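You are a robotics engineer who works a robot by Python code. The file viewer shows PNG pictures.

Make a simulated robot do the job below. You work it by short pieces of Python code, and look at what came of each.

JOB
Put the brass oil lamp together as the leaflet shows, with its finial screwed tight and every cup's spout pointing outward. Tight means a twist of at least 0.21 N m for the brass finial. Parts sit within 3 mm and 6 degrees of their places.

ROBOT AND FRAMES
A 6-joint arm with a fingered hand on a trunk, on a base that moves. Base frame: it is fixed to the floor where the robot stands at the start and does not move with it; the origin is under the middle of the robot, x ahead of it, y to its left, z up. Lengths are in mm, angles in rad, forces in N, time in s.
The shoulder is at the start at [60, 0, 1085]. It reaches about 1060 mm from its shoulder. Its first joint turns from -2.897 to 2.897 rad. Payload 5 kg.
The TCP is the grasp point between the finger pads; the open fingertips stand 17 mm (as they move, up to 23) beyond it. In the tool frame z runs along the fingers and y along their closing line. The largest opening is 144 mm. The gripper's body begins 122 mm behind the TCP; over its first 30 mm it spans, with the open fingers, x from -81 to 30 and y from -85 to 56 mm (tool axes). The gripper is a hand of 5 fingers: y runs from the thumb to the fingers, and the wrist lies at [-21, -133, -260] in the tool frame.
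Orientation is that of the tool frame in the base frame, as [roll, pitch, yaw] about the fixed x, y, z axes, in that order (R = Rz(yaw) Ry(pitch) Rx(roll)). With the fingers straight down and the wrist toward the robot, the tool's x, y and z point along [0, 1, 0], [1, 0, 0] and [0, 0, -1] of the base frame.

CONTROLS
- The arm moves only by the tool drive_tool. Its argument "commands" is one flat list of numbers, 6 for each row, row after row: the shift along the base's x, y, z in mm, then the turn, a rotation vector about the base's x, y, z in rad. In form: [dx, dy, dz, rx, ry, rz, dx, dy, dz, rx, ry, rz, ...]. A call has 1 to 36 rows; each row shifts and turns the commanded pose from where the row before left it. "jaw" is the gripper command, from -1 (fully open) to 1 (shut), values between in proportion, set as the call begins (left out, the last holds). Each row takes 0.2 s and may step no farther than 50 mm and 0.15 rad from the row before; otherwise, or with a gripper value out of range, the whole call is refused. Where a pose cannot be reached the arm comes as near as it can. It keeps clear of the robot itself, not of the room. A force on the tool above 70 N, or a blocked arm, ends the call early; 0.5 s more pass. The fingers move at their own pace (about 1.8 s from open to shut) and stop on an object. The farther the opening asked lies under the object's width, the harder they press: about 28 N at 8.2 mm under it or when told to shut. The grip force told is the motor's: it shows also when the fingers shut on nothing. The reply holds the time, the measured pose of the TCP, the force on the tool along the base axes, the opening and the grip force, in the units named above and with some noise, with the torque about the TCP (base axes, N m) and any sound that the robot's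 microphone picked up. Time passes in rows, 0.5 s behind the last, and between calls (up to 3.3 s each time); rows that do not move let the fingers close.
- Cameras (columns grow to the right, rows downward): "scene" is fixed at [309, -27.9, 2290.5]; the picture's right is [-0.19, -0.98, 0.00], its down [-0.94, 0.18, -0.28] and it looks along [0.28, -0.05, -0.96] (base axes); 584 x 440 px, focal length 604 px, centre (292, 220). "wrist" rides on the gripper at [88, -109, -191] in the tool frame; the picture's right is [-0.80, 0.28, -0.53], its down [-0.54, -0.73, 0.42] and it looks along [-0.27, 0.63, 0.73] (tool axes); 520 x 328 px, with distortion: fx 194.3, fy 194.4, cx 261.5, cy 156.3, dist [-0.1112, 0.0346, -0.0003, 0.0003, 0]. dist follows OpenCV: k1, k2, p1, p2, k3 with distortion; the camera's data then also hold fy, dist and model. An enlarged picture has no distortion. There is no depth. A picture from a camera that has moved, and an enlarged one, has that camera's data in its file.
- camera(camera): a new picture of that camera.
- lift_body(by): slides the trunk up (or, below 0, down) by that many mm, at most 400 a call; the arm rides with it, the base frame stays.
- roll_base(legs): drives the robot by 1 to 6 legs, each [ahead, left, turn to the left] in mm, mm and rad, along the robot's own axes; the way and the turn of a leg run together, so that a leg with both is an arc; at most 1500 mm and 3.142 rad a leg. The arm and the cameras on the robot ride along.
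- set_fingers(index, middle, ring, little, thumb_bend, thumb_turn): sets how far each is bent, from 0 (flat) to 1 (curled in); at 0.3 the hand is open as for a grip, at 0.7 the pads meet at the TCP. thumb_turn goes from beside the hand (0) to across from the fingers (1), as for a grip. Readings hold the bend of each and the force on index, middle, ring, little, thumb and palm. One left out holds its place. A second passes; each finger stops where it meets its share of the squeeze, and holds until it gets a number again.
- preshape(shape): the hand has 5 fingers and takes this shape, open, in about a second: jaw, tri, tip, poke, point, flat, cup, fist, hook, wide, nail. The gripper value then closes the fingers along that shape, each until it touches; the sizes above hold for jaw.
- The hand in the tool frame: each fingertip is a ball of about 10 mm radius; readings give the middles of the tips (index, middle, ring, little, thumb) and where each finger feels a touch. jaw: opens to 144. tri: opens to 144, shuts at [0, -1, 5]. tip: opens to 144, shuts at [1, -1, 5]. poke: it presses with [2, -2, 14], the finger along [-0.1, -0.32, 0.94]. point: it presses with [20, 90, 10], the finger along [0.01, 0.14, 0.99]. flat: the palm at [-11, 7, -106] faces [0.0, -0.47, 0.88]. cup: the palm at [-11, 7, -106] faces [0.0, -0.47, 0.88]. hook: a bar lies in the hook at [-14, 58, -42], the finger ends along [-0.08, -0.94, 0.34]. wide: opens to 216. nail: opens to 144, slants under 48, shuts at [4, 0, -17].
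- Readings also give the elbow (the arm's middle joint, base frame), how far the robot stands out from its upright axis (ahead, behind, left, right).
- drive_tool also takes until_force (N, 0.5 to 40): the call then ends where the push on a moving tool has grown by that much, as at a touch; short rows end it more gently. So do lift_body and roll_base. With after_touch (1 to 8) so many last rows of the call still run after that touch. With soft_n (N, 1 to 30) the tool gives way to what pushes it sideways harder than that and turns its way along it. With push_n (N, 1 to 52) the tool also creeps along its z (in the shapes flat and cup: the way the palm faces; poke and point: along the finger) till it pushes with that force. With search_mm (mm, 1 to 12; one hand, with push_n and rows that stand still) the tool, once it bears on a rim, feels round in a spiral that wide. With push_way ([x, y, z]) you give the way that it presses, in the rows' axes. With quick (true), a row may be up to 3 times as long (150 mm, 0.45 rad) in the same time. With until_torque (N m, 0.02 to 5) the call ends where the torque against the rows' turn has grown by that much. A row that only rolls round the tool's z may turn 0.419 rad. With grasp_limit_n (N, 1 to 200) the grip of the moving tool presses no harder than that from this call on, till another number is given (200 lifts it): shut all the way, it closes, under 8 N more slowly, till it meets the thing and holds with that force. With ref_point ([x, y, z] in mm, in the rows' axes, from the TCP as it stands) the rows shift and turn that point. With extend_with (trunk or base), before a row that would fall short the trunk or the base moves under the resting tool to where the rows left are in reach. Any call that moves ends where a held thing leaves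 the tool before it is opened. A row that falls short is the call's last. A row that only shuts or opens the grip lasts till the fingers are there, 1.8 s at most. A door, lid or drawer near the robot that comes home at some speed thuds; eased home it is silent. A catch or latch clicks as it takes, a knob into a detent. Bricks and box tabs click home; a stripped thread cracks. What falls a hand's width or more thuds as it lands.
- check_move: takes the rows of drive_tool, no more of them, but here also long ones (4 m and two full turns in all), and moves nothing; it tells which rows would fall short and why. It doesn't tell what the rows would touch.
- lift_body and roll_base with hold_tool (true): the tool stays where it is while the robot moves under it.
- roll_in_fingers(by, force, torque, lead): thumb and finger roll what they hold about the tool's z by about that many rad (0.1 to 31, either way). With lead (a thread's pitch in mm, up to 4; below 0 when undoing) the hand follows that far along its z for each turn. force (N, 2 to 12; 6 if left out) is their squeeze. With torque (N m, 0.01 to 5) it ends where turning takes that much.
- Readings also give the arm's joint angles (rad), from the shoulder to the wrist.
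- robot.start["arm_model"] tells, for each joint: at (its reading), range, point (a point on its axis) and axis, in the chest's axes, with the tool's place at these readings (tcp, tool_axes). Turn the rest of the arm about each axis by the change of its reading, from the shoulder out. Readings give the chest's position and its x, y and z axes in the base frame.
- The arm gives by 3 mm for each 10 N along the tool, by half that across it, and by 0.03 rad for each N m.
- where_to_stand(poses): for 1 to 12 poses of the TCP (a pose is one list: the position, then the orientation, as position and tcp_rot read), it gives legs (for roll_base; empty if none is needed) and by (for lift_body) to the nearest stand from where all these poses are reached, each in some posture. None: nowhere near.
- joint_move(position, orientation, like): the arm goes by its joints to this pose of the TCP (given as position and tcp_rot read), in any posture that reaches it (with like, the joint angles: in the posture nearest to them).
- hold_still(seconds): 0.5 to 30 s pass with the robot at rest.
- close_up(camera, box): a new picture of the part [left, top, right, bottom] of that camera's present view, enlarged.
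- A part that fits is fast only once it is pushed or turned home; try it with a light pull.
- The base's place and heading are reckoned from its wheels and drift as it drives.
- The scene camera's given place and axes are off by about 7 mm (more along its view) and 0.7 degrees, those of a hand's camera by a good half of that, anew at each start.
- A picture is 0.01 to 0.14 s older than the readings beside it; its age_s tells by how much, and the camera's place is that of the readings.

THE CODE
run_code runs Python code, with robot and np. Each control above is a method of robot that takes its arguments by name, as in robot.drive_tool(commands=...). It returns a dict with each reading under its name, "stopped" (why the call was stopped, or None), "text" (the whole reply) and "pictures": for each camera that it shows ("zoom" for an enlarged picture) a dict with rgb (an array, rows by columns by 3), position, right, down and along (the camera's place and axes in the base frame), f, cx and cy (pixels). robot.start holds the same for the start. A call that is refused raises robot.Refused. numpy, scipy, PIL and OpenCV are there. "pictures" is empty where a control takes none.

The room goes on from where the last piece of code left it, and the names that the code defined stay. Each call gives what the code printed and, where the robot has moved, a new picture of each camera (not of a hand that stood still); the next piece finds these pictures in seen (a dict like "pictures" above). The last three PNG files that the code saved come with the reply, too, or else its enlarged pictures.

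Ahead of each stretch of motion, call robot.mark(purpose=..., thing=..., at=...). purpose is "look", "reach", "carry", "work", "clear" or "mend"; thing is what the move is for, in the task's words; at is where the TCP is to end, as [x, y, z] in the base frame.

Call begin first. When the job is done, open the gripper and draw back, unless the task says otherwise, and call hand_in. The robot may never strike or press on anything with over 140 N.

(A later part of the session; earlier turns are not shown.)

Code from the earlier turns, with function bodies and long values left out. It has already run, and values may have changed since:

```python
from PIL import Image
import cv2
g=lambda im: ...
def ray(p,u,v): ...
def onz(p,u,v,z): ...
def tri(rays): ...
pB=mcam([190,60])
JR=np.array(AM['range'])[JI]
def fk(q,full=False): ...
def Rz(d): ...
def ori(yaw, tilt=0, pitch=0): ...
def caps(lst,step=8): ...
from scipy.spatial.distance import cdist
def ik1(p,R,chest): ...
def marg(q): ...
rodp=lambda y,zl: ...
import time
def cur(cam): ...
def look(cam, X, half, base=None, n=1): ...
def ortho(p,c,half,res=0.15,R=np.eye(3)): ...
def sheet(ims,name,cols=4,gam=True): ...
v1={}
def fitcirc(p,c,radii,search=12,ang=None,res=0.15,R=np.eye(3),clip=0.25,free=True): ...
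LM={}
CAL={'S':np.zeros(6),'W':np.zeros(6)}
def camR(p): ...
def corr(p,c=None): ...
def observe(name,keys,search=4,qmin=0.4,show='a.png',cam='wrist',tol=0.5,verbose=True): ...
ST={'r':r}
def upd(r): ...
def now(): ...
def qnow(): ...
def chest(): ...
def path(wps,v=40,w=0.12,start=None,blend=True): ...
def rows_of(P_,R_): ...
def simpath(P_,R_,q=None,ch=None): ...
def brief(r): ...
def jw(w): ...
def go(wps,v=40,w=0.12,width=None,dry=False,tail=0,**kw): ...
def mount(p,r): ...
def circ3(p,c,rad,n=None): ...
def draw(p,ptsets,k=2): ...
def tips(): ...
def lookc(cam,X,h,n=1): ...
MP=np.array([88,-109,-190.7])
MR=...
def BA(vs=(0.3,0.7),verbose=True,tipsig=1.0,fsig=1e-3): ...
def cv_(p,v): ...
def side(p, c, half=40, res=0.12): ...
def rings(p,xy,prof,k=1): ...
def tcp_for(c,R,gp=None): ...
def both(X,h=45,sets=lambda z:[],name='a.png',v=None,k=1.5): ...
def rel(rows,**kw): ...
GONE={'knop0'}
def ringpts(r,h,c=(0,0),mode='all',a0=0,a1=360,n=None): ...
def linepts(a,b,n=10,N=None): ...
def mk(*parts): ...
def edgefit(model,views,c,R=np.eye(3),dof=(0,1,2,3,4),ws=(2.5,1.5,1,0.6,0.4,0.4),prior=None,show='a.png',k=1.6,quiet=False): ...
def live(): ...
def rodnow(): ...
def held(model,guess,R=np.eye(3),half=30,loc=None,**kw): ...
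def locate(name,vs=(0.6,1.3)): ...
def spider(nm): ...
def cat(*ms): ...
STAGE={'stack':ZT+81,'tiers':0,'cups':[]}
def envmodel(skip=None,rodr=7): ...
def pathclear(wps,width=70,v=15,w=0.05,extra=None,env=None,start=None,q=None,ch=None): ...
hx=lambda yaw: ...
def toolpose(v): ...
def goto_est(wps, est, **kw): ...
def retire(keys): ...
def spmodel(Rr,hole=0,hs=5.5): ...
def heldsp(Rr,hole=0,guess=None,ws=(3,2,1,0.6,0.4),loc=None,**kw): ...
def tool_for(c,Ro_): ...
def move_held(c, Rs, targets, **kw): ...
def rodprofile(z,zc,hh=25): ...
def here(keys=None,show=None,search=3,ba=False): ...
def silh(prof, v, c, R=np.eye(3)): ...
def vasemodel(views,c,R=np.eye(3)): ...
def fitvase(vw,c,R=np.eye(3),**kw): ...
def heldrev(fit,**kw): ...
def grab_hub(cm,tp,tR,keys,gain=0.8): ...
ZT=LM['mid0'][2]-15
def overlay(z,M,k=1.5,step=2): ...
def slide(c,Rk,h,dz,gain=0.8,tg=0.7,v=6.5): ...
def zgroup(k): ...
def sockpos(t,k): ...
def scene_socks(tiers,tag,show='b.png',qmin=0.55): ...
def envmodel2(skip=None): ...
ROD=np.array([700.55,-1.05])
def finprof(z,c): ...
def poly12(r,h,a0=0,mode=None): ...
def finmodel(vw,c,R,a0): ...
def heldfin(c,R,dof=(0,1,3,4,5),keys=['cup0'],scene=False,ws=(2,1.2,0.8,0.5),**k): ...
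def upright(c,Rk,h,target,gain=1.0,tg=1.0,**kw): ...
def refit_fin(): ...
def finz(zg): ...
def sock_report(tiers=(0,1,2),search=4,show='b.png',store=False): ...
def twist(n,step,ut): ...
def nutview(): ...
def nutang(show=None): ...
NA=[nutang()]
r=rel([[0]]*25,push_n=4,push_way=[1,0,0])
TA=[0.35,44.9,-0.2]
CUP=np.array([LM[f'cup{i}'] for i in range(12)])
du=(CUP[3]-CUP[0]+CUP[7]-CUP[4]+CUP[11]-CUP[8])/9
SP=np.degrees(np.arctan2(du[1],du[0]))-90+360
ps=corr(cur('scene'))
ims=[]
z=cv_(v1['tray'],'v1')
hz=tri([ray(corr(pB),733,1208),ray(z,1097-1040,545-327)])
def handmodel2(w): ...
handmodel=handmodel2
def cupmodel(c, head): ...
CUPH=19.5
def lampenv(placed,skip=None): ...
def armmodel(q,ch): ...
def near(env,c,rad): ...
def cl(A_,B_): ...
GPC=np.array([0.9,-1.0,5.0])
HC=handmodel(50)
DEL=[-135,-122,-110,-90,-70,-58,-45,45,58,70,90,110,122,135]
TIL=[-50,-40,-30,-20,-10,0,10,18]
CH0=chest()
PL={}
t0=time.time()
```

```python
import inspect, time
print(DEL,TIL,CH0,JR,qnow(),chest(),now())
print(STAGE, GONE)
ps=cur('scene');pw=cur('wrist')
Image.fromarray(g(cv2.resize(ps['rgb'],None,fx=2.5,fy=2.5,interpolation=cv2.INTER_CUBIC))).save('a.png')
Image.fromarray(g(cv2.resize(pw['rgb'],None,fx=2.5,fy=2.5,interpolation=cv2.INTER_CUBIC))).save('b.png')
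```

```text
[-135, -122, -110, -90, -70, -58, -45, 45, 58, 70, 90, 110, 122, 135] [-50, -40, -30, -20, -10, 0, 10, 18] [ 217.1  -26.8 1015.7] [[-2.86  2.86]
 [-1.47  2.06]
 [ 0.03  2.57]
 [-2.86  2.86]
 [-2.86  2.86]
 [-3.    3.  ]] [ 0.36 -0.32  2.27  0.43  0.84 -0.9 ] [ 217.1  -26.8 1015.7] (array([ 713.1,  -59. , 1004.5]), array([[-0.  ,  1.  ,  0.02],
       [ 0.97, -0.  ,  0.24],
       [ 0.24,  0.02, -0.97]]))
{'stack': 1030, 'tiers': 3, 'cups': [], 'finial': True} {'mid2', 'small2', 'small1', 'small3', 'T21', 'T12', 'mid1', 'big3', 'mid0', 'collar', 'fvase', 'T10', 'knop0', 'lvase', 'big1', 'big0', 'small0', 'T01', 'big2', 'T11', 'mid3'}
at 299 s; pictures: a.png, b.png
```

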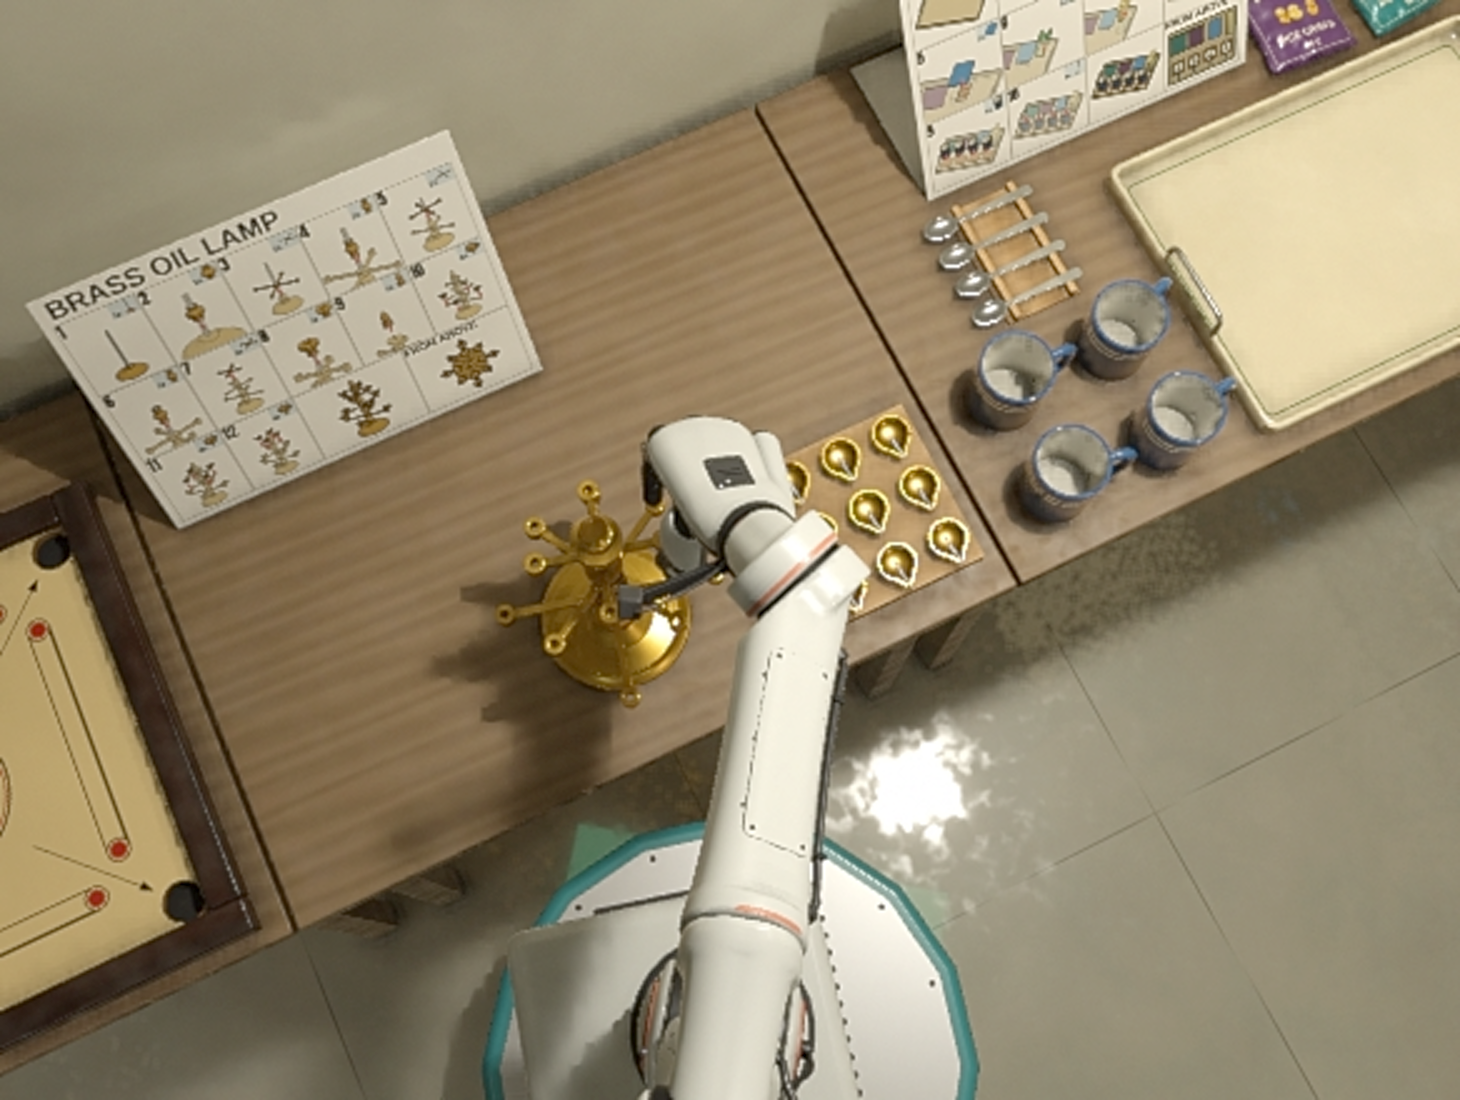

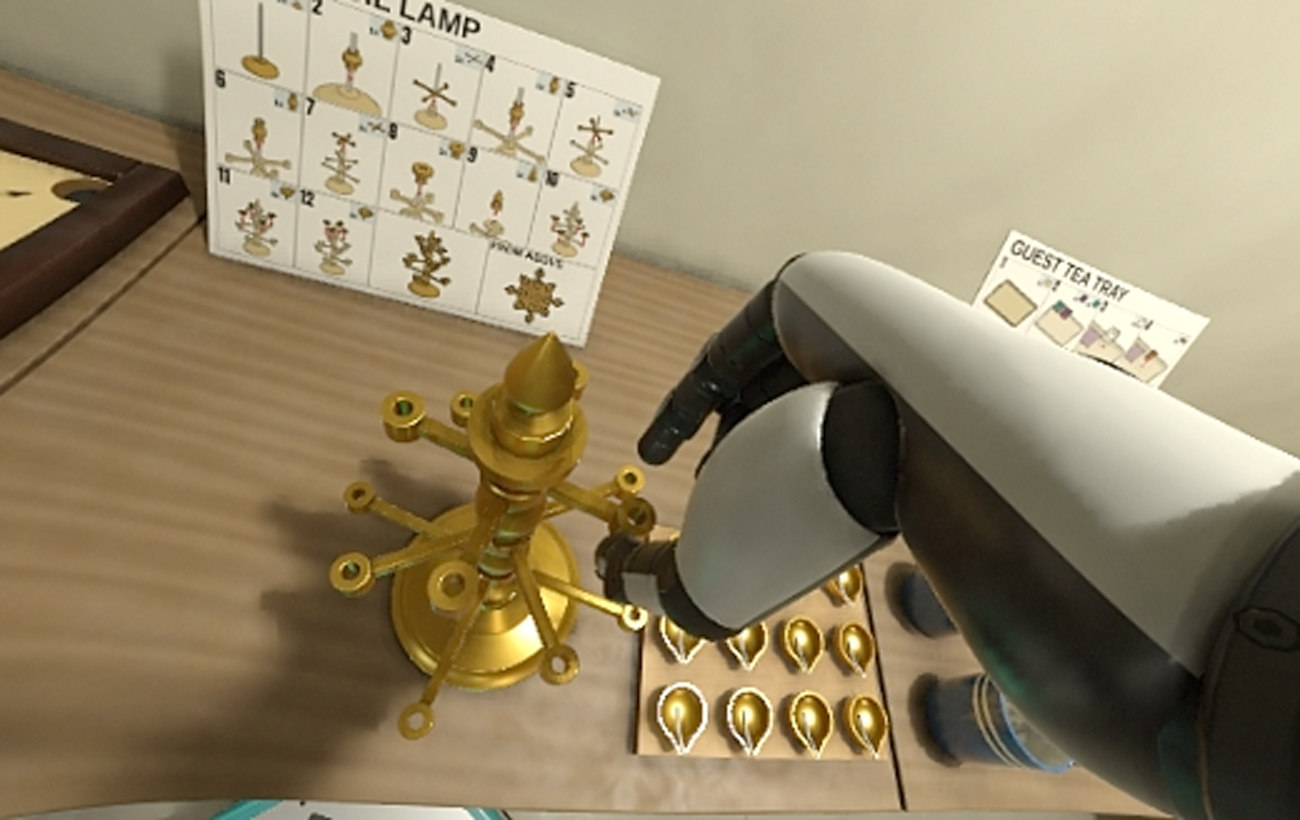

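```python
print(CUP, CAL, MP, MR)
tp,tR=here(show=None)
print(tp, now()[0])
z=look('wrist',CUP[8],40,corr(cur('wrist')),6);zc=cv_(z,ST['view'])
s1=side(zc,CUP[8]-[0,0,5],38,0.1)
zs=lookc('scene',CUP[7],40,6)
o=ortho(zs,CUP[7],38,0.1,Rz(14.4))
o2=ortho(zc,CUP[8],38,0.1,Rz(14.4))
sheet([o,o2],'a.png',2)
sheet([s1['rgb']],'b.png')
print(zc['position'])
```

```text
[[ 786.44 -149.1   794.65]
 [ 801.36 -207.21  794.65]
 [ 816.33 -265.31  794.65]
 [ 831.25 -323.44  794.65]
 [ 724.46 -165.03  794.65]
 [ 739.37 -223.14  794.65]
 [ 754.34 -281.24  794.65]
 [ 769.27 -339.35  794.65]
 [ 662.46 -180.93  794.65]
 [ 677.38 -238.99  794.65]
 [ 692.35 -297.15  794.65]
 [ 707.24 -355.29  794.65]] {'S': array([ 1.68, -4.02, -6.26, -2.12, 10.96,  8.38]), 'W': array([ 4.48,  0.39,  1.12,  4.32, -7.46,  5.62])} [  88.  -109.  -190.7] [[-0.8  -0.54 -0.27]
 [ 0.28 -0.73  0.63]
 [-0.53  0.42  0.73]]
v61 landmarks 6 dev [ 0.28  0.1   0.1   0.28 -0.87 -1.47] cost 4.3
[ 713.46  -60.75 1004.01] [ 713.1  -59.  1004.5]
[ 602.95  -25.   1208.88]
at 299 s; pictures: a.png, b.png
```

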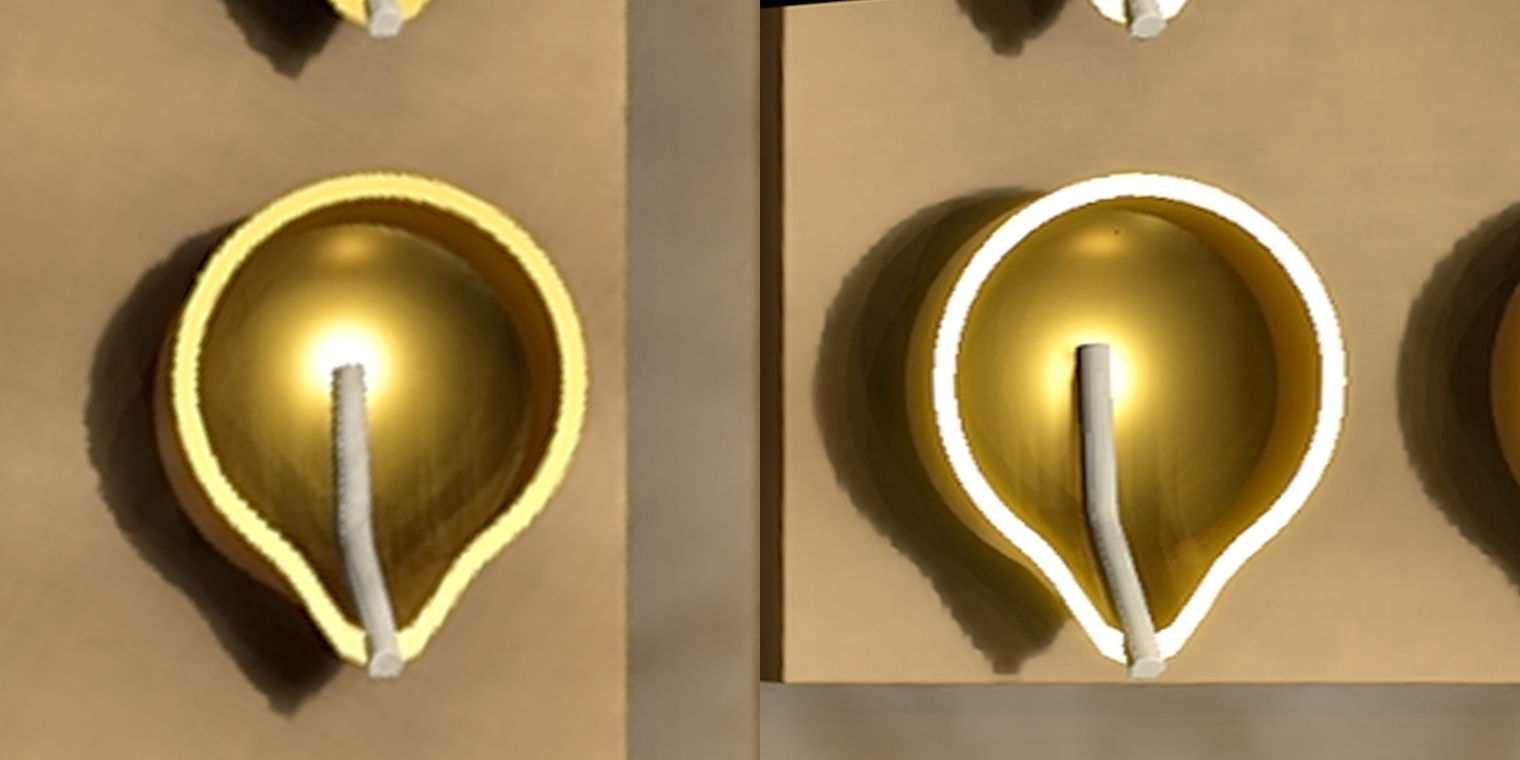

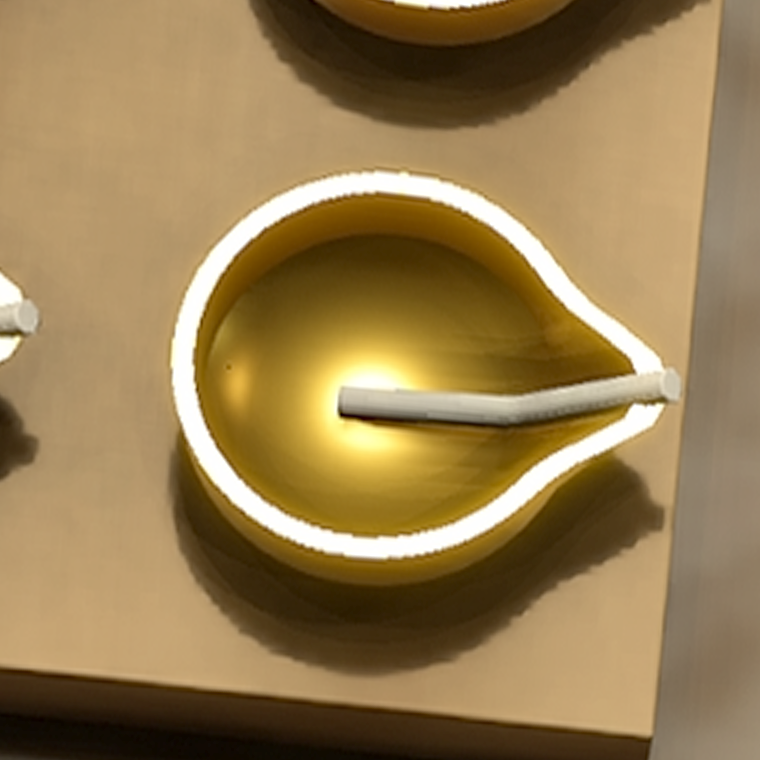

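```python
psc=corr(ps)
MUG=[onz(psc,u/2.5,v/2.5,858) for u,v in[(1016,367),(1130,314),(1187,406),(1072,460)]]
print(np.round(MUG))
MUGM=caps([((m[0],m[1],770),(m[0],m[1],835),48,50) for m in MUG],15)
def cupmodel(c,head):
    P_=[];R_=[]
    for b in np.arange(0,6.28,0.16):
        for dz in(-1.5,-4.5):P_.append(c+[19*np.cos(b),19*np.sin(b),dz]);R_.append(1.7)
    for b in np.arange(0,6.28,0.5):P_.append(c+[11*np.cos(b),11*np.sin(b),-8]);R_.append(6)
    for s,rr,dz in((20,6,-4.5),(24,4,-2.5),(27,2.5,-1),(28.7,1.8,1.5)):P_.append(c+s*hx(head)+[0,0,dz]);R_.append(rr)
    return np.array(P_),np.array(R_)
SP=194.4
def handat(p,R,w):
    H=handmodel(w);return(p+H[0]@R.T,H[1])
print(handmodel is handmodel2, GPC)
DEL2=[-135,-128,-120,-110,-100,-90,-80,-70,-60,-52,-45,45,52,60,70,80,90,100,110,120,128,135];TIL2=[-50,-40,-30,-20,-10,0,10,18]
er=hx(SP-180);ec=hx(SP+90)   # toward far row; toward next cup in the row (right)
NB={}
t0=time.time()
for d in DEL2:
    for ti in TIL2:
        R=ori(SP-d,ti,1);p=tcp_for([0,0,-3],R,GPC);H=handat(p,R,46)
        m=H[0][:,2]-H[1]<15;Hn=(H[0][m],H[1][m])
        for i in range(-2,3):
            for j in range(-3,4):
                c=-64*i*er+60*j*ec
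                if (i,j)==(0,0):continue
                NB[(d,ti,i,j)]=cl(Hn,cupmodel(c,SP))
        NB[(d,ti,'low')]=(H[0][:,2]-H[1]).min()+21
print(time.time()-t0)
for d in DEL2:
    print(d,' | '.join('%d: '%ti+' '.join('%s%.0f'%({(0,1):'R',(0,-1):'L',(1,0):'N',(-1,0):'F',(1,1):'NR',(1,-1):'NL',(-1,1):'FR',(-1,-1):'FL'}.get((i,j),str((i,j))),NB[(d,ti,i,j)]) for i in range(-2,3) for j in range(-3,4) if (i,j)!=(0,0) and NB[(d,ti,i,j)]<5) for ti in(-50,-30,0,18)))
print([round(NB[(90,ti,'low')],1) for ti in TIL2])
```

```text
[[ 855. -453.  858.]
 [ 890. -585.  858.]
 [ 779. -615.  858.]
 [ 745. -484.  858.]]
True [ 0.9 -1.   5. ]
4.075680255889893
-135 -50: F-1 L-3 | -30: L4 | 0:  | 18: 
-128 -50: F2 L-5 | -30: L1 | 0:  | 18: 
-120 -50: L-7 R2 | -30: L-2 R4 | 0: L3 | 18: L5 R3
-110 -50: L-8 R0 | -30: L-5 R1 | 0: L-2 R-0 | 18: L-1 R-1
-100 -50: L-8 R-3 | -30: L-6 R-3 | 0: L-5 R-4 | 18: L-4 R-4
-90 -50: FR3 L-7 R-7 | -30: L-6 R-6 | 0: L-6 R-5 | 18: L-6 R-5
-80 -50: FR4 L-3 R-8 | -30: L-4 R-7 | 0: L-4 R-5 | 18: L-5 R-4
-70 -50: L1 R-6 | -30: L1 R-5 | 0: L-1 R-2 | 18: L-3 R-1
-60 -50: F5 L2 R-6 | -30: L4 R-2 | 0: L3 R3 | 18: L1 R4
-52 -50: F1 L5 R-4 | -30: R1 | 0:  | 18: 
-45 -50: F-2 R-3 | -30: R5 | 0:  | 18: 
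45 -50: R-3 N-1 | -30: R4 | 0:  | 18: 
52 -50: R-5 N2 | -30: R1 | 0:  | 18: 
60 -50: L2 R-7 | -30: L4 R-3 | 0: L5 R3 | 18: L3 R5
70 -50: L0 R-8 | -30: L1 R-5 | 0: L-0 R-2 | 18: L-2 R-0
80 -50: L-4 R-8 | -30: L-4 R-6 | 0: L-4 R-5 | 18: L-4 R-4
90 -50: L-7 R-7 | -30: L-6 R-6 | 0: L-5 R-5 | 18: L-5 R-6
100 -50: L-8 R-3 | -30: L-6 R-4 | 0: L-4 R-5 | 18: L-4 R-5
110 -50: L-6 R1 | -30: L-5 R1 | 0: L-2 R-1 | 18: L-1 R-3
120 -50: L-6 R2 N5 | -30: L-2 R4 | 0: L3 R3 | 18: L4 R1
128 -50: L-4 R5 N1 | -30: L1 | 0:  | 18: 
135 -50: L-3 N-2 | -30: L5 | 0:  | 18: 
[np.float64(3.7), np.float64(3.3), np.float64(3.3), np.float64(3.6), np.float64(4.3), np.float64(5.4), np.float64(4.2), np.float64(3.5)]
at 299 s; pictures: none, as the robot has not moved
```

```python
import itertools
SOCK=[(t,k) for t in range(3) for k in range(4)]
OPT=[(d,ti) for d in DEL2 for ti in TIL2]
t0=time.time()
HW={w:handmodel(w) for w in(41,46,52)}
def handat(p,R,w):
    H=HW[w] if w in HW else handmodel(w);return(p+H[0]@R.T,H[1])
def place_pose(s,d,ti,dz=0):
    R=ori(TA[s[0]]+90*s[1]-d,ti,1);return tcp_for(sockpos(*s)+[0,0,CUPH-3+dz],R,GPC),R
def pick_pose(i,d,ti,dz=0):
    R=ori(SP-d,ti,1);return tcp_for(CUP[i]+[0,0,-3+dz],R,GPC),R
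PC={}
for s in SOCK:
    env=lampenv([a for a in SOCK if a[0]<=s[0] and a!=s],skip=s)
    for d,ti in OPT:
        c=[]
        for dz,w in((0,52),(20,41)):
            p,R=place_pose(s,d,ti,dz);c.append(cl(handat(p,R,w),env))
            if c[-1]<0:break
        PC[(s,d,ti)]=min(c)
print(time.time()-t0)
for s in SOCK:
    print(s,[(d,ti,int(PC[(s,d,ti)])) for d,ti in OPT if PC[(s,d,ti)]>10 and (abs(abs(d)-90)>=30)])
```

```text
9.251006841659546
(0, 0) [(45, -50, 12), (52, -50, 16), (52, -40, 14), (52, -30, 11), (60, -50, 21), (60, -40, 18), (60, -30, 11), (120, -50, 23), (120, -40, 12), (128, -50, 17), (128, -40, 10), (135, -50, 13)]
(0, 1) [(45, -50, 12), (52, -50, 16), (52, -40, 14), (52, -30, 11), (60, -50, 21), (60, -40, 18), (60, -30, 11), (120, -50, 23), (120, -40, 12), (128, -50, 17), (128, -40, 10), (135, -50, 13)]
(0, 2) [(45, -50, 12), (52, -50, 16), (52, -40, 14), (52, -30, 11), (60, -50, 21), (60, -40, 18), (60, -30, 11), (120, -50, 23), (120, -40, 12), (128, -50, 17), (128, -40, 10), (135, -50, 13)]
(0, 3) [(45, -50, 12), (52, -50, 16), (52, -40, 14), (52, -30, 11), (60, -50, 21), (60, -40, 18), (60, -30, 11), (120, -50, 23), (120, -40, 12), (128, -50, 17), (128, -40, 10), (135, -50, 13)]
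(1, 0) [(60, -50, 14), (60, -40, 11), (120, -50, 16), (120, -40, 14), (120, -30, 10), (128, -50, 11)]
(1, 1) [(60, -50, 14), (60, -40, 11), (120, -50, 16), (120, -40, 14), (120, -30, 10), (128, -50, 11)]
(1, 2) [(60, -50, 14), (60, -40, 11), (120, -50, 16), (120, -40, 14), (120, -30, 10), (128, -50, 11)]
(1, 3) [(60, -50, 14), (60, -40, 11), (120, -50, 16), (120, -40, 14), (120, -30, 10), (128, -50, 11)]
(2, 0) [(-128, 10, 10), (-128, 18, 11), (-120, 0, 11), (-120, 10, 12), (-120, 18, 13), (-60, 0, 11), (-60, 10, 12), (-60, 18, 13), (-52, 10, 10), (-52, 18, 10), (60, -50, 11), (60, -40, 12), (60, -30, 12), (60, -20, 11), (120, -50, 12), (120, -40, 12)]
(2, 1) [(-128, 10, 10), (-128, 18, 11), (-120, 0, 11), (-120, 10, 12), (-120, 18, 13), (-60, 0, 11), (-60, 10, 12), (-60, 18, 13), (-52, 10, 10), (-52, 18, 10), (60, -50, 11), (60, -40, 12), (60, -30, 12), (60, -20, 11), (120, -50, 12), (120, -40, 12)]
(2, 2) [(-128, 10, 10), (-128, 18, 11), (-120, 0, 11), (-120, 10, 12), (-120, 18, 13), (-60, 0, 11), (-60, 10, 13), (-60, 18, 13), (-52, 10, 10), (-52, 18, 10), (60, -50, 11), (60, -40, 12), (60, -30, 12), (60, -20, 11), (120, -50, 12), (120, -40, 12)]
(2, 3) [(-128, 10, 10), (-128, 18, 11), (-120, 0, 11), (-120, 10, 12), (-120, 18, 13), (-60, 0, 11), (-60, 10, 13), (-60, 18, 13), (-52, 10, 10), (-52, 18, 10), (60, -50, 11), (60, -40, 12), (60, -30, 12), (60, -20, 11), (120, -50, 12), (120, -40, 12)]
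at 299 s; pictures: none, as the robot has not moved
```

```python
for s in[(0,0),(1,0),(2,0)]:
    print(s)
    for ti in TIL2: print('%4d'%ti,' '.join('%4d'%PC[(s,d,ti)] for d in DEL2))
    print('    ',' '.join('%4d'%d for d in DEL2))
t0=time.time()
envL=lampenv(SOCK)
KC={}
for i in range(12):
    for d,ti in OPT:
        c=[]
        for dz in(0,30):
            p,R=pick_pose(i,d,ti,dz);H=handat(p,R,46);c.append(min(cl(H,envL),cl(H,MUGM)))
        KC[(i,d,ti)]=min(c)
print(time.time()-t0)
```

```text
(0, 0)
 -50  -22  -23  -24  -27  -30  -36  -35  -36  -37  -26  -25   12   16   21   28   32   20   14   14   23   17   13
 -40  -20  -21  -23  -26  -27  -31  -30  -39  -40  -40  -39    9   14   18   22   21   19   16   14   12   10    9
 -30  -16  -15  -18  -22  -25  -26  -24  -24  -35  -49  -54    7   11   11   11   11    9    5    1   -1   -3   -1
 -20  -15  -15  -17  -22  -26  -29  -29  -24  -19  -22  -29    3    2    0    0    2    2   -4   -4  -11  -17  -20
 -10  -15  -15  -14  -12  -11  -11  -11  -12  -13  -17  -23   -5   -6   -7   -9  -12  -16  -20  -24  -29  -26  -20
   0   -2   -1   -4   -2    3   10    7    2    0   -1   -6  -15  -13  -16  -18  -20  -22  -26  -26  -25  -21  -18
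  10   -1   -3   -2    3   12   21   17    9    3    0    0  -40  -36  -27  -22  -24  -23  -22  -21  -20  -18  -16
  18   -3   -2    1    9   18   27   23   16    8    3    0  -53  -45  -39  -36  -30  -28  -28  -32  -20  -17  -19
     -135 -128 -120 -110 -100  -90  -80  -70  -60  -52  -45   45   52   60   70   80   90  100  110  120  128  135
(1, 0)
 -50  -24  -30  -35  -40  -43  -37  -29  -29  -32  -33  -26    4    9   14   20   25   28   25   21   16   11    6
 -40  -23  -28  -32  -38  -43  -37  -30  -30  -36  -34  -26    1    6   11   18   24   20   17   15   14    8    3
 -30  -20  -27  -30  -27  -24  -21  -24  -29  -35  -37  -31   -1    3    8   15   14   12   10   10   10    5    0
 -20  -20  -19  -14  -17  -17  -11  -20  -21  -16  -21  -23   -1    0    3    3    5    4    5    4    4    2    0
 -10  -14  -16  -18  -17   -9   -1  -10  -16  -18  -13  -10   -8   -7   -9   -6   -2   -2   -5   -9   -9   -7   -4
   0  -13  -18  -18   -9    0    8    0   -6  -13  -15  -14  -14  -16  -17  -12  -12  -11  -18  -26  -23  -18  -13
  10  -18  -17  -10    0    8   17   11    2   -5  -11  -15  -17  -20  -26  -28  -27  -28  -30  -34  -30  -26  -22
  18  -16  -10   -3    5   13   21   14    7    0   -5  -11  -20  -25  -23  -31  -29  -27  -30  -37  -37  -26  -17
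     -135 -128 -120 -110 -100  -90  -80  -70  -60  -52  -45   45   52   60   70   80   90  100  110  120  128  135
(2, 0)
 -50  -21  -16   -8   -1   -2   -8   -9   -6  -14  -20  -26    3    7   11   17   22   27   23   18   12    7    4
 -40  -17  -11   -4   -1    1    3    2   -1  -10  -15  -20    4    7   12   17   23   27   23   18   12    8    4
 -30  -13   -9   -4    0    3    8    8    0   -9  -16  -20    4    8   12   18   19   15   11    9    9    8    5
 -20  -14   -8   -1    7   13   18   14    6   -2   -9  -16    5    9   11   10    7    2   -2   -3   -1    2    3
 -10   -4    1    8   13   17   23   18   13    8    1   -4    7    8    2   -2   -5   -9  -13  -14   -7   -3   -4
   0    2    8   11   15   20   27   21   15   11    8    2    6    8    1   -8  -17  -17  -18  -13  -12  -14  -12
  10    5   10   12   17   22   29   23   17   12   10    6    3    7    0   -7  -12  -13  -13  -16  -20  -16   -9
  18    7   11   13   18   24   30   24   18   13   10    6   -1    4    0   -9  -18  -19  -19  -21  -21  -16  -14
     -135 -128 -120 -110 -100  -90  -80  -70  -60  -52  -45   45   52   60   70   80   90  100  110  120  128  135
16.02994990348816
at 299 s; pictures: none, as the robot has not moved
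```

```python
t0=time.time()
IKS={}
def standcalc(st):
    ch=CH0+np.array(st,float);o={}
    for s in SOCK:
        for d,ti in OPT:
            if PC[(s,d,ti)]<5:continue
            o[(s,d,ti)]=ik1(*place_pose(s,d,ti),ch)
    IKS[st]=o
for st in[(0,0,80),(-70,0,80),(0,0,160),(-70,0,0),(-120,0,40)]:
    standcalc(st);print(st,time.time()-t0)
    for s in SOCK:
        L=sorted([(min(PC[(s,d,ti)]/20,marg(q)/0.5),d,ti,int(PC[(s,d,ti)]),round(float(marg(q)),2)) for (s_,d,ti),q in IKS[st].items() if s_==s and abs(abs(d)-90)>=30],reverse=True)[:4]
        print('  ',s,[l[1:] for l in L])
```

```text
(0, 0, 80) 8.534186840057373
   (0, 0) [(60, -50, 21, 0.78), (60, -40, 18, 1.02), (52, -50, 16, 0.93), (52, -40, 14, 1.04)]
   (0, 1) [(120, -50, 23, 0.77), (128, -50, 17, 0.86), (135, -50, 13, 0.94), (120, -40, 12, 0.64)]
   (0, 2) [(45, -30, 7, 0.21), (45, -40, 9, 0.18), (-60, 18, 8, 0.17), (45, -50, 12, 0.16)]
   (0, 3) [(120, -50, 23, 0.8), (60, -40, 18, 0.52), (128, -50, 17, 0.71), (52, -40, 14, 0.53)]
   (1, 0) [(60, -50, 14, 0.64), (120, -40, 14, 0.6), (120, -50, 16, 0.3), (60, -40, 11, 0.55)]
   (1, 1) [(135, -50, 6, 0.18), (128, -50, 11, 0.1), (128, -40, 8, 0.04), (120, -50, 16, 0.01)]
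   (1, 2) [(60, -50, 14, 0.68), (60, -40, 11, 0.67), (52, -50, 9, 0.61), (60, -30, 8, 0.66)]
   (1, 3) [(60, -40, 11, 0.36), (120, -30, 10, 0.36), (128, -40, 8, 0.26), (60, -30, 8, 0.65)]
   (2, 0) [(-60, 18, 13, 0.81), (-60, 10, 12, 0.7), (60, -30, 12, 0.9), (60, -40, 12, 0.79)]
   (2, 1) [(-120, 18, 13, 0.57), (-120, 10, 12, 0.63), (120, -40, 12, 0.62), (120, -50, 12, 0.71)]
   (2, 2) [(-60, 18, 13, 0.4), (-60, 10, 13, 0.47), (-60, 0, 11, 0.57), (-52, 10, 10, 0.53)]
   (2, 3) [(-120, 18, 13, 0.42), (-120, 10, 12, 0.36), (120, -40, 12, 0.68), (120, -50, 12, 0.63)]
(-70, 0, 80) 19.145310163497925
   (0, 0) [(60, -40, 18, 0.67), (52, -50, 16, 0.6), (60, -50, 21, 0.41), (52, -40, 14, 0.81)]
   (0, 1) [(120, -50, 23, 0.98), (128, -50, 17, 0.99), (135, -50, 13, 0.87), (120, -40, 12, 0.84)]
   (0, 2) [(45, -50, 12, 0.34), (52, -30, 11, 0.35), (52, -40, 14, 0.29), (60, -30, 11, 0.28)]
   (0, 3) [(120, -50, 23, 0.79), (128, -50, 17, 0.92), (135, -50, 13, 0.83), (120, -40, 12, 0.87)]
   (1, 0) [(60, -50, 14, 0.84), (120, -40, 14, 0.39), (60, -40, 11, 0.76), (120, -30, 10, 0.72)]
   (1, 1) [(128, -50, 11, 0.24), (128, -40, 8, 0.2), (135, -50, 6, 0.33), (120, -50, 16, 0.15)]
   (1, 2) [(60, -50, 14, 0.59), (60, -40, 11, 0.68), (120, -40, 14, 0.27), (52, -50, 9, 0.48)]
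   (1, 3) [(60, -30, 8, 0.41), (52, -40, 6, 0.13), (128, -30, 5, 0.0), (135, -50, 6, -1.0)]
   (2, 0) [(-60, 18, 13, 1.07), (-60, 10, 12, 0.95), (60, -30, 12, 0.95), (60, -40, 12, 0.71)]
   (2, 1) [(-120, 18, 13, 0.53), (-120, 10, 12, 0.49), (120, -40, 12, 0.82), (120, -50, 12, 0.92)]
   (2, 2) [(-60, 18, 13, 0.59), (-60, 10, 13, 0.68), (60, -40, 12, 0.37), (-60, 0, 11, 0.79)]
   (2, 3) [(-120, 18, 13, 0.62), (-120, 10, 12, 0.54), (120, -40, 12, 0.62), (120, -50, 12, 0.59)]
(0, 0, 160) 27.782870769500732
   (0, 0) [(60, -50, 21, 0.79), (60, -40, 18, 0.99), (52, -50, 16, 0.92), (52, -40, 14, 1.07)]
   (0, 1) [(120, -50, 23, 0.81), (128, -50, 17, 0.9), (135, -50, 13, 0.98), (120, -40, 12, 0.67)]
   (0, 2) [(45, -50, 12, 0.21), (45, -40, 9, 0.21), (45, -30, 7, 0.23), (52, -30, 11, 0.17)]
   (0, 3) [(120, -50, 23, 0.84), (60, -40, 18, 0.71), (60, -50, 21, 0.46), (128, -50, 17, 0.75)]
   (1, 0) [(120, -50, 16, 0.49), (60, -50, 14, 0.64), (120, -40, 14, 0.78), (60, -40, 11, 0.54)]
   (1, 1) [(135, -50, 6, 0.18), (128, -50, 11, 0.1), (128, -40, 8, 0.02), (120, -50, 16, 0.01)]
   (1, 2) [(60, -50, 14, 0.68), (60, -40, 11, 0.65), (52, -50, 9, 0.75), (60, -30, 8, 0.63)]
   (1, 3) [(120, -40, 14, 0.43), (60, -40, 11, 0.58), (128, -50, 11, 0.33), (120, -30, 10, 0.61)]
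   (2, 0) [(-60, 18, 13, 0.74), (-60, 10, 12, 0.63), (60, -30, 12, 0.83), (60, -40, 12, 0.96)]
   (2, 1) [(-120, 18, 13, 0.38), (-120, 10, 12, 0.52), (120, -40, 12, 0.57), (120, -50, 12, 0.67)]
   (2, 2) [(-60, 18, 13, 0.33), (-60, 10, 13, 0.39), (-60, 0, 11, 0.48), (-52, 10, 10, 0.45)]
   (2, 3) [(-120, 18, 13, 0.35), (60, -30, 12, 0.55), (120, -40, 12, 0.71), (120, -50, 12, 0.7)]
(-70, 0, 0) 40.196290016174316
   (0, 0) [(60, -40, 18, 0.64), (52, -50, 16, 0.59), (60, -50, 21, 0.4), (52, -40, 14, 0.78)]
   (0, 1) [(120, -50, 23, 0.98), (128, -50, 17, 0.87), (135, -50, 13, 0.74), (120, -40, 12, 0.86)]
   (0, 2) [(52, -40, 14, 0.31), (45, -50, 12, 0.34), (52, -30, 11, 0.36), (60, -30, 11, 0.26)]
   (0, 3) [(120, -50, 23, 0.63), (128, -50, 17, 0.77), (135, -50, 13, 0.83), (120, -40, 12, 0.69)]
   (1, 0) [(60, -50, 14, 0.89), (60, -40, 11, 0.82), (120, -30, 10, 0.51), (52, -50, 9, 0.77)]
   (1, 1) [(128, -50, 11, 0.29), (128, -40, 8, 0.26), (120, -50, 16, 0.2), (120, -40, 14, 0.19)]
   (1, 2) [(60, -50, 14, 0.34), (60, -40, 11, 0.43), (120, -40, 14, 0.26), (120, -50, 16, 0.24)]
   (1, 3) [(60, -30, 8, 0.06), (135, -50, 6, -1.0), (128, -30, 5, -1.0), (128, -40, 8, -1.0)]
   (2, 0) [(-60, 18, 13, 0.98), (-60, 10, 12, 1.07), (60, -30, 12, 0.76), (60, -40, 12, 0.51)]
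   (2, 1) [(60, -30, 12, 0.36), (120, -40, 12, 0.92), (120, -50, 12, 0.85), (60, -40, 12, 0.31)]
   (2, 2) [(-60, 18, 13, 0.71), (-60, 10, 13, 0.74), (-120, 10, 12, 0.36), (-60, 0, 11, 0.6)]
   (2, 3) [(-120, 18, 13, 0.73), (-60, 18, 13, 0.34), (-60, 10, 13, 0.4), (-120, 10, 12, 0.67)]
(-120, 0, 40) 52.04443097114563
   (0, 0) [(52, -40, 14, 0.5), (45, -50, 12, 0.43), (52, -30, 11, 0.74), (60, -30, 11, 0.6)]
   (0, 1) [(120, -50, 23, 1.02), (128, -50, 17, 0.88), (135, -50, 13, 0.75), (120, -40, 12, 1.01)]
   (0, 2) [(52, -50, 16, 0.38), (52, -40, 14, 0.44), (60, -40, 18, 0.35), (45, -50, 12, 0.47)]
   (0, 3) [(120, -50, 23, 0.64), (128, -50, 17, 0.8), (135, -50, 13, 0.88), (120, -40, 12, 0.69)]
   (1, 0) [(60, -50, 14, 1.03), (60, -40, 11, 0.95), (120, -30, 10, 0.43), (52, -50, 9, 0.9)]
   (1, 1) [(128, -50, 11, 0.38), (120, -50, 16, 0.28), (120, -40, 14, 0.26), (120, -30, 10, 0.26)]
   (1, 2) [(60, -50, 14, 0.39), (120, -50, 16, 0.33), (60, -40, 11, 0.47), (120, -40, 14, 0.26)]
   (1, 3) [(135, -50, 6, -1.0), (128, -30, 5, -1.0), (128, -40, 8, -1.0), (128, -50, 11, -1.0)]
   (2, 0) [(-60, 18, 13, 0.82), (-60, 10, 12, 0.96), (60, -30, 12, 0.69), (60, -40, 12, 0.48)]
   (2, 1) [(120, -40, 12, 1.03), (60, -30, 12, 0.31), (120, -50, 12, 0.93), (60, -40, 12, 0.37)]
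   (2, 2) [(-60, 18, 13, 0.8), (-60, 10, 13, 0.84), (-120, 10, 12, 0.42), (-120, 18, 13, 0.31)]
   (2, 3) [(-120, 18, 13, 0.83), (-60, 10, 13, 0.43), (-120, 10, 12, 0.75), (120, -40, 12, 0.44)]
at 299 s; pictures: none, as the robot has not moved
```

```python
t0=time.time()
USE=[(d,ti) for d,ti in OPT if max(PC[(s,d,ti)] for s in SOCK)>=7]
print(len(USE))
IKP={}
def pickcalc(st):
    ch=CH0+np.array(st,float);IKP[st]={(i,d,ti):(ik1(*pick_pose(i,d,ti),ch) if KC[(i,d,ti)]>8 else None) for i in range(12) for d,ti in USE}
for st in[(-70,0,160),(-40,0,160)]:standcalc(st)
for st in[(-70,0,80),(-70,0,160),(-40,0,160),(0,0,160)]:
    pickcalc(st);print(time.time()-t0)
```

```text
81
24.224191188812256
32.39507532119751
42.87641263008118
53.08828568458557
at 299 s; pictures: none, as the robot has not moved
```

```python
def pickclear(i,left,U):
    # clearance to remaining cups for each option
    ri,ci=divmod(i,4);o=np.full(len(U),30.)
    for j in left:
        if j==i:continue
        rj,cj=divmod(j,4);o=np.minimum(o,NBV[(rj-ri,cj-ci)])
    return o
def plan(st,left0=range(12),done0=(),verbose=True):
    global NBV
    U=USE;NBV={(i,j):np.array([NB[(d,ti,i,j)] for d,ti in U]) for i in range(-2,3) for j in range(-3,4) if (i,j)!=(0,0)}
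    pen=lambda x,good,bad:np.where(x<bad,1e3,np.maximum(0,(good-x)/(good-bad))**2)
    base={}
    for i in range(12):
        mi=np.array([marg(IKP[st][(i,d,ti)]) for d,ti in U]);kc=np.array([KC[(i,d,ti)] for d,ti in U])
        for s in SOCK:
            ms=np.array([marg(IKS[st].get((s,d,ti))) for d,ti in U]);pc=np.array([PC[(s,d,ti)] for d,ti in U])
            dq=np.array([np.abs(IKP[st][(i,d,ti)]-IKS[st][(s,d,ti)]).max() if a>0 and b>0 else 9 for (d,ti),a,b in zip(U,mi,ms)])
            base[(i,s)]=3*pen(mi,0.4,0.1)+3*pen(ms,0.4,0.1)+4*pen(kc,25,8)+5*pen(pc,18,6)+0.15*dq+np.array([0.002*abs(ti) for d,ti in U])
    layer={(frozenset(left0),frozenset(done0)):(0,[])}
    for n in range(len(done0),12):
        t=n//4;new={};cache={}
        for (left,done),(c0,seq) in layer.items():
            for i in left:
                if (left,i) not in cache:
                    pk=pickclear(i,left,U);cp=6*pen(pk,7,2.5);cache[(left,i)]=[((base[(i,(t,k))]+cp).min(),int((base[(i,(t,k))]+cp).argmin()),pk) for k in range(4)]
                for k in range(4):
                    if (t,k) in done:continue
                    c,j,pk=cache[(left,i)][k]
                    if c>100:continue
                    key=(left-{i},done|{(t,k)})
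                    if key not in new or new[key][0]>c0+c:new[key]=(c0+c,seq+[(i,(t,k),*U[j],pk[j])])
        layer=new
        if not layer:print(st,'fail at',n);return
    c,seq=list(layer.values())[0];print(st,'cost %.2f'%c)
    if verbose:
        for i,s,d,ti,pk in seq:print('  cup',i,s,'d',d,'tilt',ti,'nb %.0f kc %.0f pc %.0f'%(pk,KC[(i,d,ti)],PC[(s,d,ti)]),'m %.2f %.2f'%(marg(IKP[st][(i,d,ti)]),marg(IKS[st][(s,d,ti)])),IKP[st][(i,d,ti)],IKS[st][(s,d,ti)])
    return seq
t0=time.time();PLN={}
for st in IKP:PLN[st]=plan(st)
print(time.time()-t0)
```

```text
(-70, 0, 80) cost 33.14
  cup 5 (0, 2) d 45 tilt -30 nb 4 kc 33 pc 8 m 0.66 0.41 [ 0.55  1.09  1.06 -0.32  2.12  2.12] [0.36 0.34 2.15 0.26 1.5  2.52]
  cup 10 (0, 3) d 45 tilt -30 nb 4 kc 33 pc 8 m 0.64 0.55 [ 0.68  1.11  1.04 -0.46  2.2   1.98] [ 0.09  0.89  1.21 -1.08  2.32  1.26]
  cup 9 (0, 0) d 52 tilt -40 nb 6 kc 47 pc 14 m 0.88 0.81 [ 0.71  0.98  1.35 -0.15  1.98  2.  ] [-0.34  0.93  1.21 -1.41  1.81  0.73]
  cup 6 (0, 1) d 135 tilt -50 nb 8 kc 51 pc 13 m 0.42 0.87 [0.72 0.66 2.15 1.69 1.03 2.14] [-0.6   0.88  1.38 -1.46  1.99  0.7 ]
  cup 7 (1, 3) d -90 tilt 10 nb 28 kc 33 pc 18 m 0.33 0.79 [ 0.4   0.62  1.92 -1.58  0.48  2.18] [ 0.34  0.4   1.78  0.52  1.15 -1.87]
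  cup 8 (1, 2) d 90 tilt -40 nb 30 kc 30 pc 21 m 0.56 0.60 [0.76 0.66 2.   0.61 1.34 2.33] [0.51 0.35 1.97 0.16 1.8  2.3 ]
  cup 11 (1, 1) d -90 tilt 10 nb 30 kc 19 pc 18 m 0.28 0.65 [ 0.49  0.53  2.08 -1.83  0.43  2.4 ] [-0.44  0.41  1.77 -0.96  1.9   2.35]
  cup 4 (1, 0) d 52 tilt -50 nb 12 kc 9 pc 9 m 0.89 0.73 [0.63 1.02 1.37 0.03 1.97 1.93] [-0.58  0.49  1.84 -1.61  1.37  0.76]
  cup 2 (2, 2) d -52 tilt 10 nb 7 kc 38 pc 11 m 0.90 0.74 [ 0.14  0.83  1.51 -1.16  1.2   2.1 ] [-0.36  0.22  1.83 -1.1   1.97  2.11]
  cup 1 (2, 0) d 60 tilt -20 nb 5 kc 56 pc 12 m 0.44 1.01 [ 0.47  1.15  0.91 -0.21  2.04  2.56] [-0.32  0.42  1.56 -1.24  1.69  0.95]
  cup 3 (2, 1) d -90 tilt -20 nb 30 kc 24 pc 18 m 0.80 0.38 [ 0.22  1.    1.2  -1.22  1.28  1.1 ] [-0.02  0.59  1.3  -0.66  2.49  2.08]
  cup 0 (2, 3) d -80 tilt -30 nb 30 kc 21 pc 9 m 0.74 0.39 [-0.03  1.05  1.14 -1.24  1.78  1.06] [-0.26 -0.03  2.18 -1.29  0.94  0.71]
(-70, 0, 160) cost 32.18
  cup 9 (0, 2) d 45 tilt -30 nb 4 kc 44 pc 8 m 0.84 0.43 [ 0.62  1.12  1.24 -0.24  1.87  2.13] [0.36 0.53 2.14 0.37 1.34 2.45]
  cup 10 (0, 1) d 135 tilt -50 nb 8 kc 81 pc 13 m 0.42 0.93 [0.85 0.86 2.15 1.64 1.16 1.88] [-0.6   1.03  1.33 -1.4   1.88  0.83]
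  cup 5 (0, 0) d 45 tilt -30 nb 4 kc 33 pc 8 m 0.58 1.08 [ 0.55  1.25  0.98 -0.27  2.01  2.15] [-0.33  0.87  1.48 -1.31  1.35  1.12]
  cup 6 (0, 3) d 135 tilt -50 nb 8 kc 51 pc 13 m 0.51 0.87 [0.72 0.88 2.05 1.76 1.1  1.97] [0.59 0.85 1.7  0.28 1.71 2.01]
  cup 7 (1, 1) d -90 tilt 10 nb 28 kc 33 pc 18 m 0.34 0.50 [ 0.4   0.8   1.87 -1.89  0.49  2.51] [-0.44  0.53  1.81 -0.86  1.7   2.5 ]
  cup 8 (1, 3) d 70 tilt -30 nb 27 kc 20 pc 15 m 0.58 0.47 [0.65 0.92 1.68 0.24 1.44 2.42] [-0.06  1.04  0.97 -1.28  2.4   1.01]
  cup 4 (1, 2) d 52 tilt -50 nb 12 kc 9 pc 9 m 0.87 0.68 [0.63 1.19 1.27 0.08 1.89 1.92] [ 0.41  0.79  1.57 -0.33  2.18  1.64]
  cup 11 (1, 0) d 90 tilt -40 nb 30 kc 29 pc 21 m 0.64 1.01 [0.91 1.12 1.31 0.34 1.6  2.37] [-0.47  0.83  1.41 -1.37  1.72  0.85]
  cup 2 (2, 2) d -52 tilt 10 nb 7 kc 38 pc 11 m 0.78 0.66 [ 0.14  0.99  1.46 -1.19  1.12  2.22] [-0.36  0.33  1.9  -0.99  1.75  2.3 ]
  cup 1 (2, 0) d 60 tilt -20 nb 5 kc 56 pc 12 m 0.42 0.93 [ 0.47  1.3   0.83 -0.16  1.95  2.58] [-0.32  0.51  1.63 -1.2   1.53  1.13]
  cup 0 (2, 1) d -80 tilt -30 nb 30 kc 21 pc 9 m 0.67 0.74 [-0.03  1.21  1.07 -1.21  1.69  1.15] [ 0.09  0.63  1.49 -0.25  2.12  2.23]
  cup 3 (2, 3) d 100 tilt -40 nb 30 kc 29 pc 23 m 0.37 0.51 [0.75 1.18 1.19 0.61 1.42 2.64] [ 0.33  0.73  1.39 -0.43  2.35  1.81]
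(-40, 0, 160) cost 32.23
  cup 5 (0, 0) d 45 tilt -30 nb 4 kc 33 pc 8 m 0.74 0.97 [ 0.57  1.17  1.14 -0.24  1.92  2.16] [-0.35  0.81  1.6  -1.31  1.32  1.19]
  cup 9 (0, 2) d 45 tilt -30 nb 4 kc 44 pc 8 m 0.88 0.34 [ 0.65  1.07  1.35 -0.23  1.8   2.13] [0.38 0.49 2.23 0.38 1.31 2.42]
  cup 10 (0, 1) d 135 tilt -50 nb 8 kc 81 pc 13 m 0.36 1.02 [0.92 0.85 2.2  1.6  1.19 1.83] [-0.62  0.97  1.45 -1.37  1.85  0.9 ]
  cup 6 (0, 3) d 135 tilt -50 nb 8 kc 51 pc 13 m 0.45 0.78 [0.77 0.87 2.12 1.73 1.13 1.91] [0.63 0.81 1.79 0.28 1.68 1.98]
  cup 7 (1, 1) d -90 tilt 10 nb 28 kc 33 pc 18 m 0.34 0.45 [ 0.43  0.76  1.96 -2.03  0.49  2.64] [-0.46  0.47  1.9  -0.84  1.66  2.55]
  cup 8 (1, 3) d 70 tilt -30 nb 27 kc 20 pc 15 m 0.61 0.61 [0.68 0.88 1.77 0.24 1.41 2.39] [-0.06  0.93  1.15 -1.18  2.26  1.14]
  cup 4 (1, 2) d 52 tilt -50 nb 12 kc 9 pc 9 m 0.92 0.75 [0.66 1.14 1.39 0.08 1.83 1.9 ] [ 0.43  0.73  1.68 -0.31  2.12  1.64]
  cup 11 (1, 0) d 90 tilt -40 nb 30 kc 29 pc 21 m 0.68 1.04 [0.95 1.08 1.4  0.33 1.59 2.32] [-0.49  0.76  1.53 -1.35  1.69  0.92]
  cup 2 (2, 2) d -52 tilt 10 nb 7 kc 38 pc 11 m 0.70 0.57 [ 0.15  0.93  1.59 -1.21  1.06  2.3 ] [-0.38  0.26  2.   -0.97  1.72  2.33]
  cup 1 (2, 0) d 60 tilt -20 nb 5 kc 56 pc 12 m 0.42 0.82 [ 0.49  1.21  1.02 -0.12  1.84  2.58] [-0.33  0.44  1.74 -1.19  1.51  1.18]
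  cup 0 (2, 1) d -80 tilt -30 nb 30 kc 21 pc 9 m 0.84 0.77 [-0.03  1.12  1.24 -1.18  1.61  1.24] [ 0.09  0.55  1.61 -0.22  2.06  2.24]
  cup 3 (2, 3) d 100 tilt -40 nb 30 kc 29 pc 23 m 0.43 0.58 [0.78 1.13 1.3  0.62 1.41 2.58] [ 0.35  0.65  1.51 -0.4   2.28  1.82]
(0, 0, 160) cost 33.72
  cup 5 (0, 2) d 45 tilt -30 nb 4 kc 33 pc 8 m 0.85 0.23 [ 0.61  1.09  1.31 -0.21  1.82  2.15] [0.43 0.43 2.34 0.38 1.27 2.38]
  cup 10 (0, 3) d 45 tilt -30 nb 4 kc 33 pc 8 m 0.87 0.96 [ 0.74  1.11  1.27 -0.34  1.89  2.04] [ 0.1   0.85  1.53 -0.84  1.9   1.56]
  cup 6 (0, 1) d 135 tilt -50 nb 8 kc 51 pc 13 m 0.37 0.98 [0.84 0.85 2.2  1.67 1.18 1.83] [-0.66  0.91  1.58 -1.32  1.8   0.99]
  cup 9 (0, 0) d 52 tilt -40 nb 6 kc 47 pc 14 m 1.02 1.07 [ 0.79  1.04  1.5  -0.1   1.75  1.98] [-0.38  0.9   1.5  -1.33  1.6   1.04]
  cup 7 (1, 1) d -90 tilt 10 nb 28 kc 33 pc 18 m 0.21 0.39 [ 0.47  0.71  2.07 -2.21  0.51  2.79] [-0.5   0.4   2.02 -0.8   1.61  2.61]
  cup 8 (1, 3) d 70 tilt -40 nb 27 kc 33 pc 19 m 0.69 0.46 [0.81 0.88 1.88 0.3  1.43 2.11] [-0.04  0.95  1.18 -1.24  2.4   0.95]
  cup 4 (1, 2) d 52 tilt -50 nb 12 kc 9 pc 9 m 0.98 0.75 [0.7  1.08 1.52 0.08 1.77 1.86] [ 0.46  0.66  1.81 -0.3   2.04  1.64]
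  cup 11 (1, 0) d 90 tilt -40 nb 30 kc 29 pc 21 m 0.74 0.89 [1.01 1.04 1.49 0.31 1.57 2.27] [-0.53  0.68  1.67 -1.33  1.66  1.  ]
  cup 2 (2, 2) d -52 tilt 10 nb 7 kc 38 pc 11 m 0.60 0.45 [ 0.16  0.86  1.74 -1.25  1.    2.4 ] [-0.41  0.17  2.12 -0.95  1.7   2.38]
  cup 1 (2, 0) d 60 tilt -20 nb 5 kc 56 pc 12 m 0.44 0.69 [ 0.52  1.11  1.23 -0.08  1.73  2.56] [-0.36  0.35  1.88 -1.18  1.48  1.24]
  cup 0 (2, 1) d -80 tilt -30 nb 30 kc 21 pc 9 m 1.03 0.76 [-0.04  1.03  1.43 -1.16  1.51  1.35] [ 0.1   0.45  1.76 -0.19  1.99  2.24]
  cup 3 (2, 3) d 100 tilt -40 nb 30 kc 29 pc 23 m 0.50 0.66 [0.82 1.07 1.43 0.62 1.39 2.5 ] [ 0.37  0.56  1.67 -0.37  2.2   1.83]
1.8154330253601074
at 299 s; pictures: none, as the robot has not moved
```

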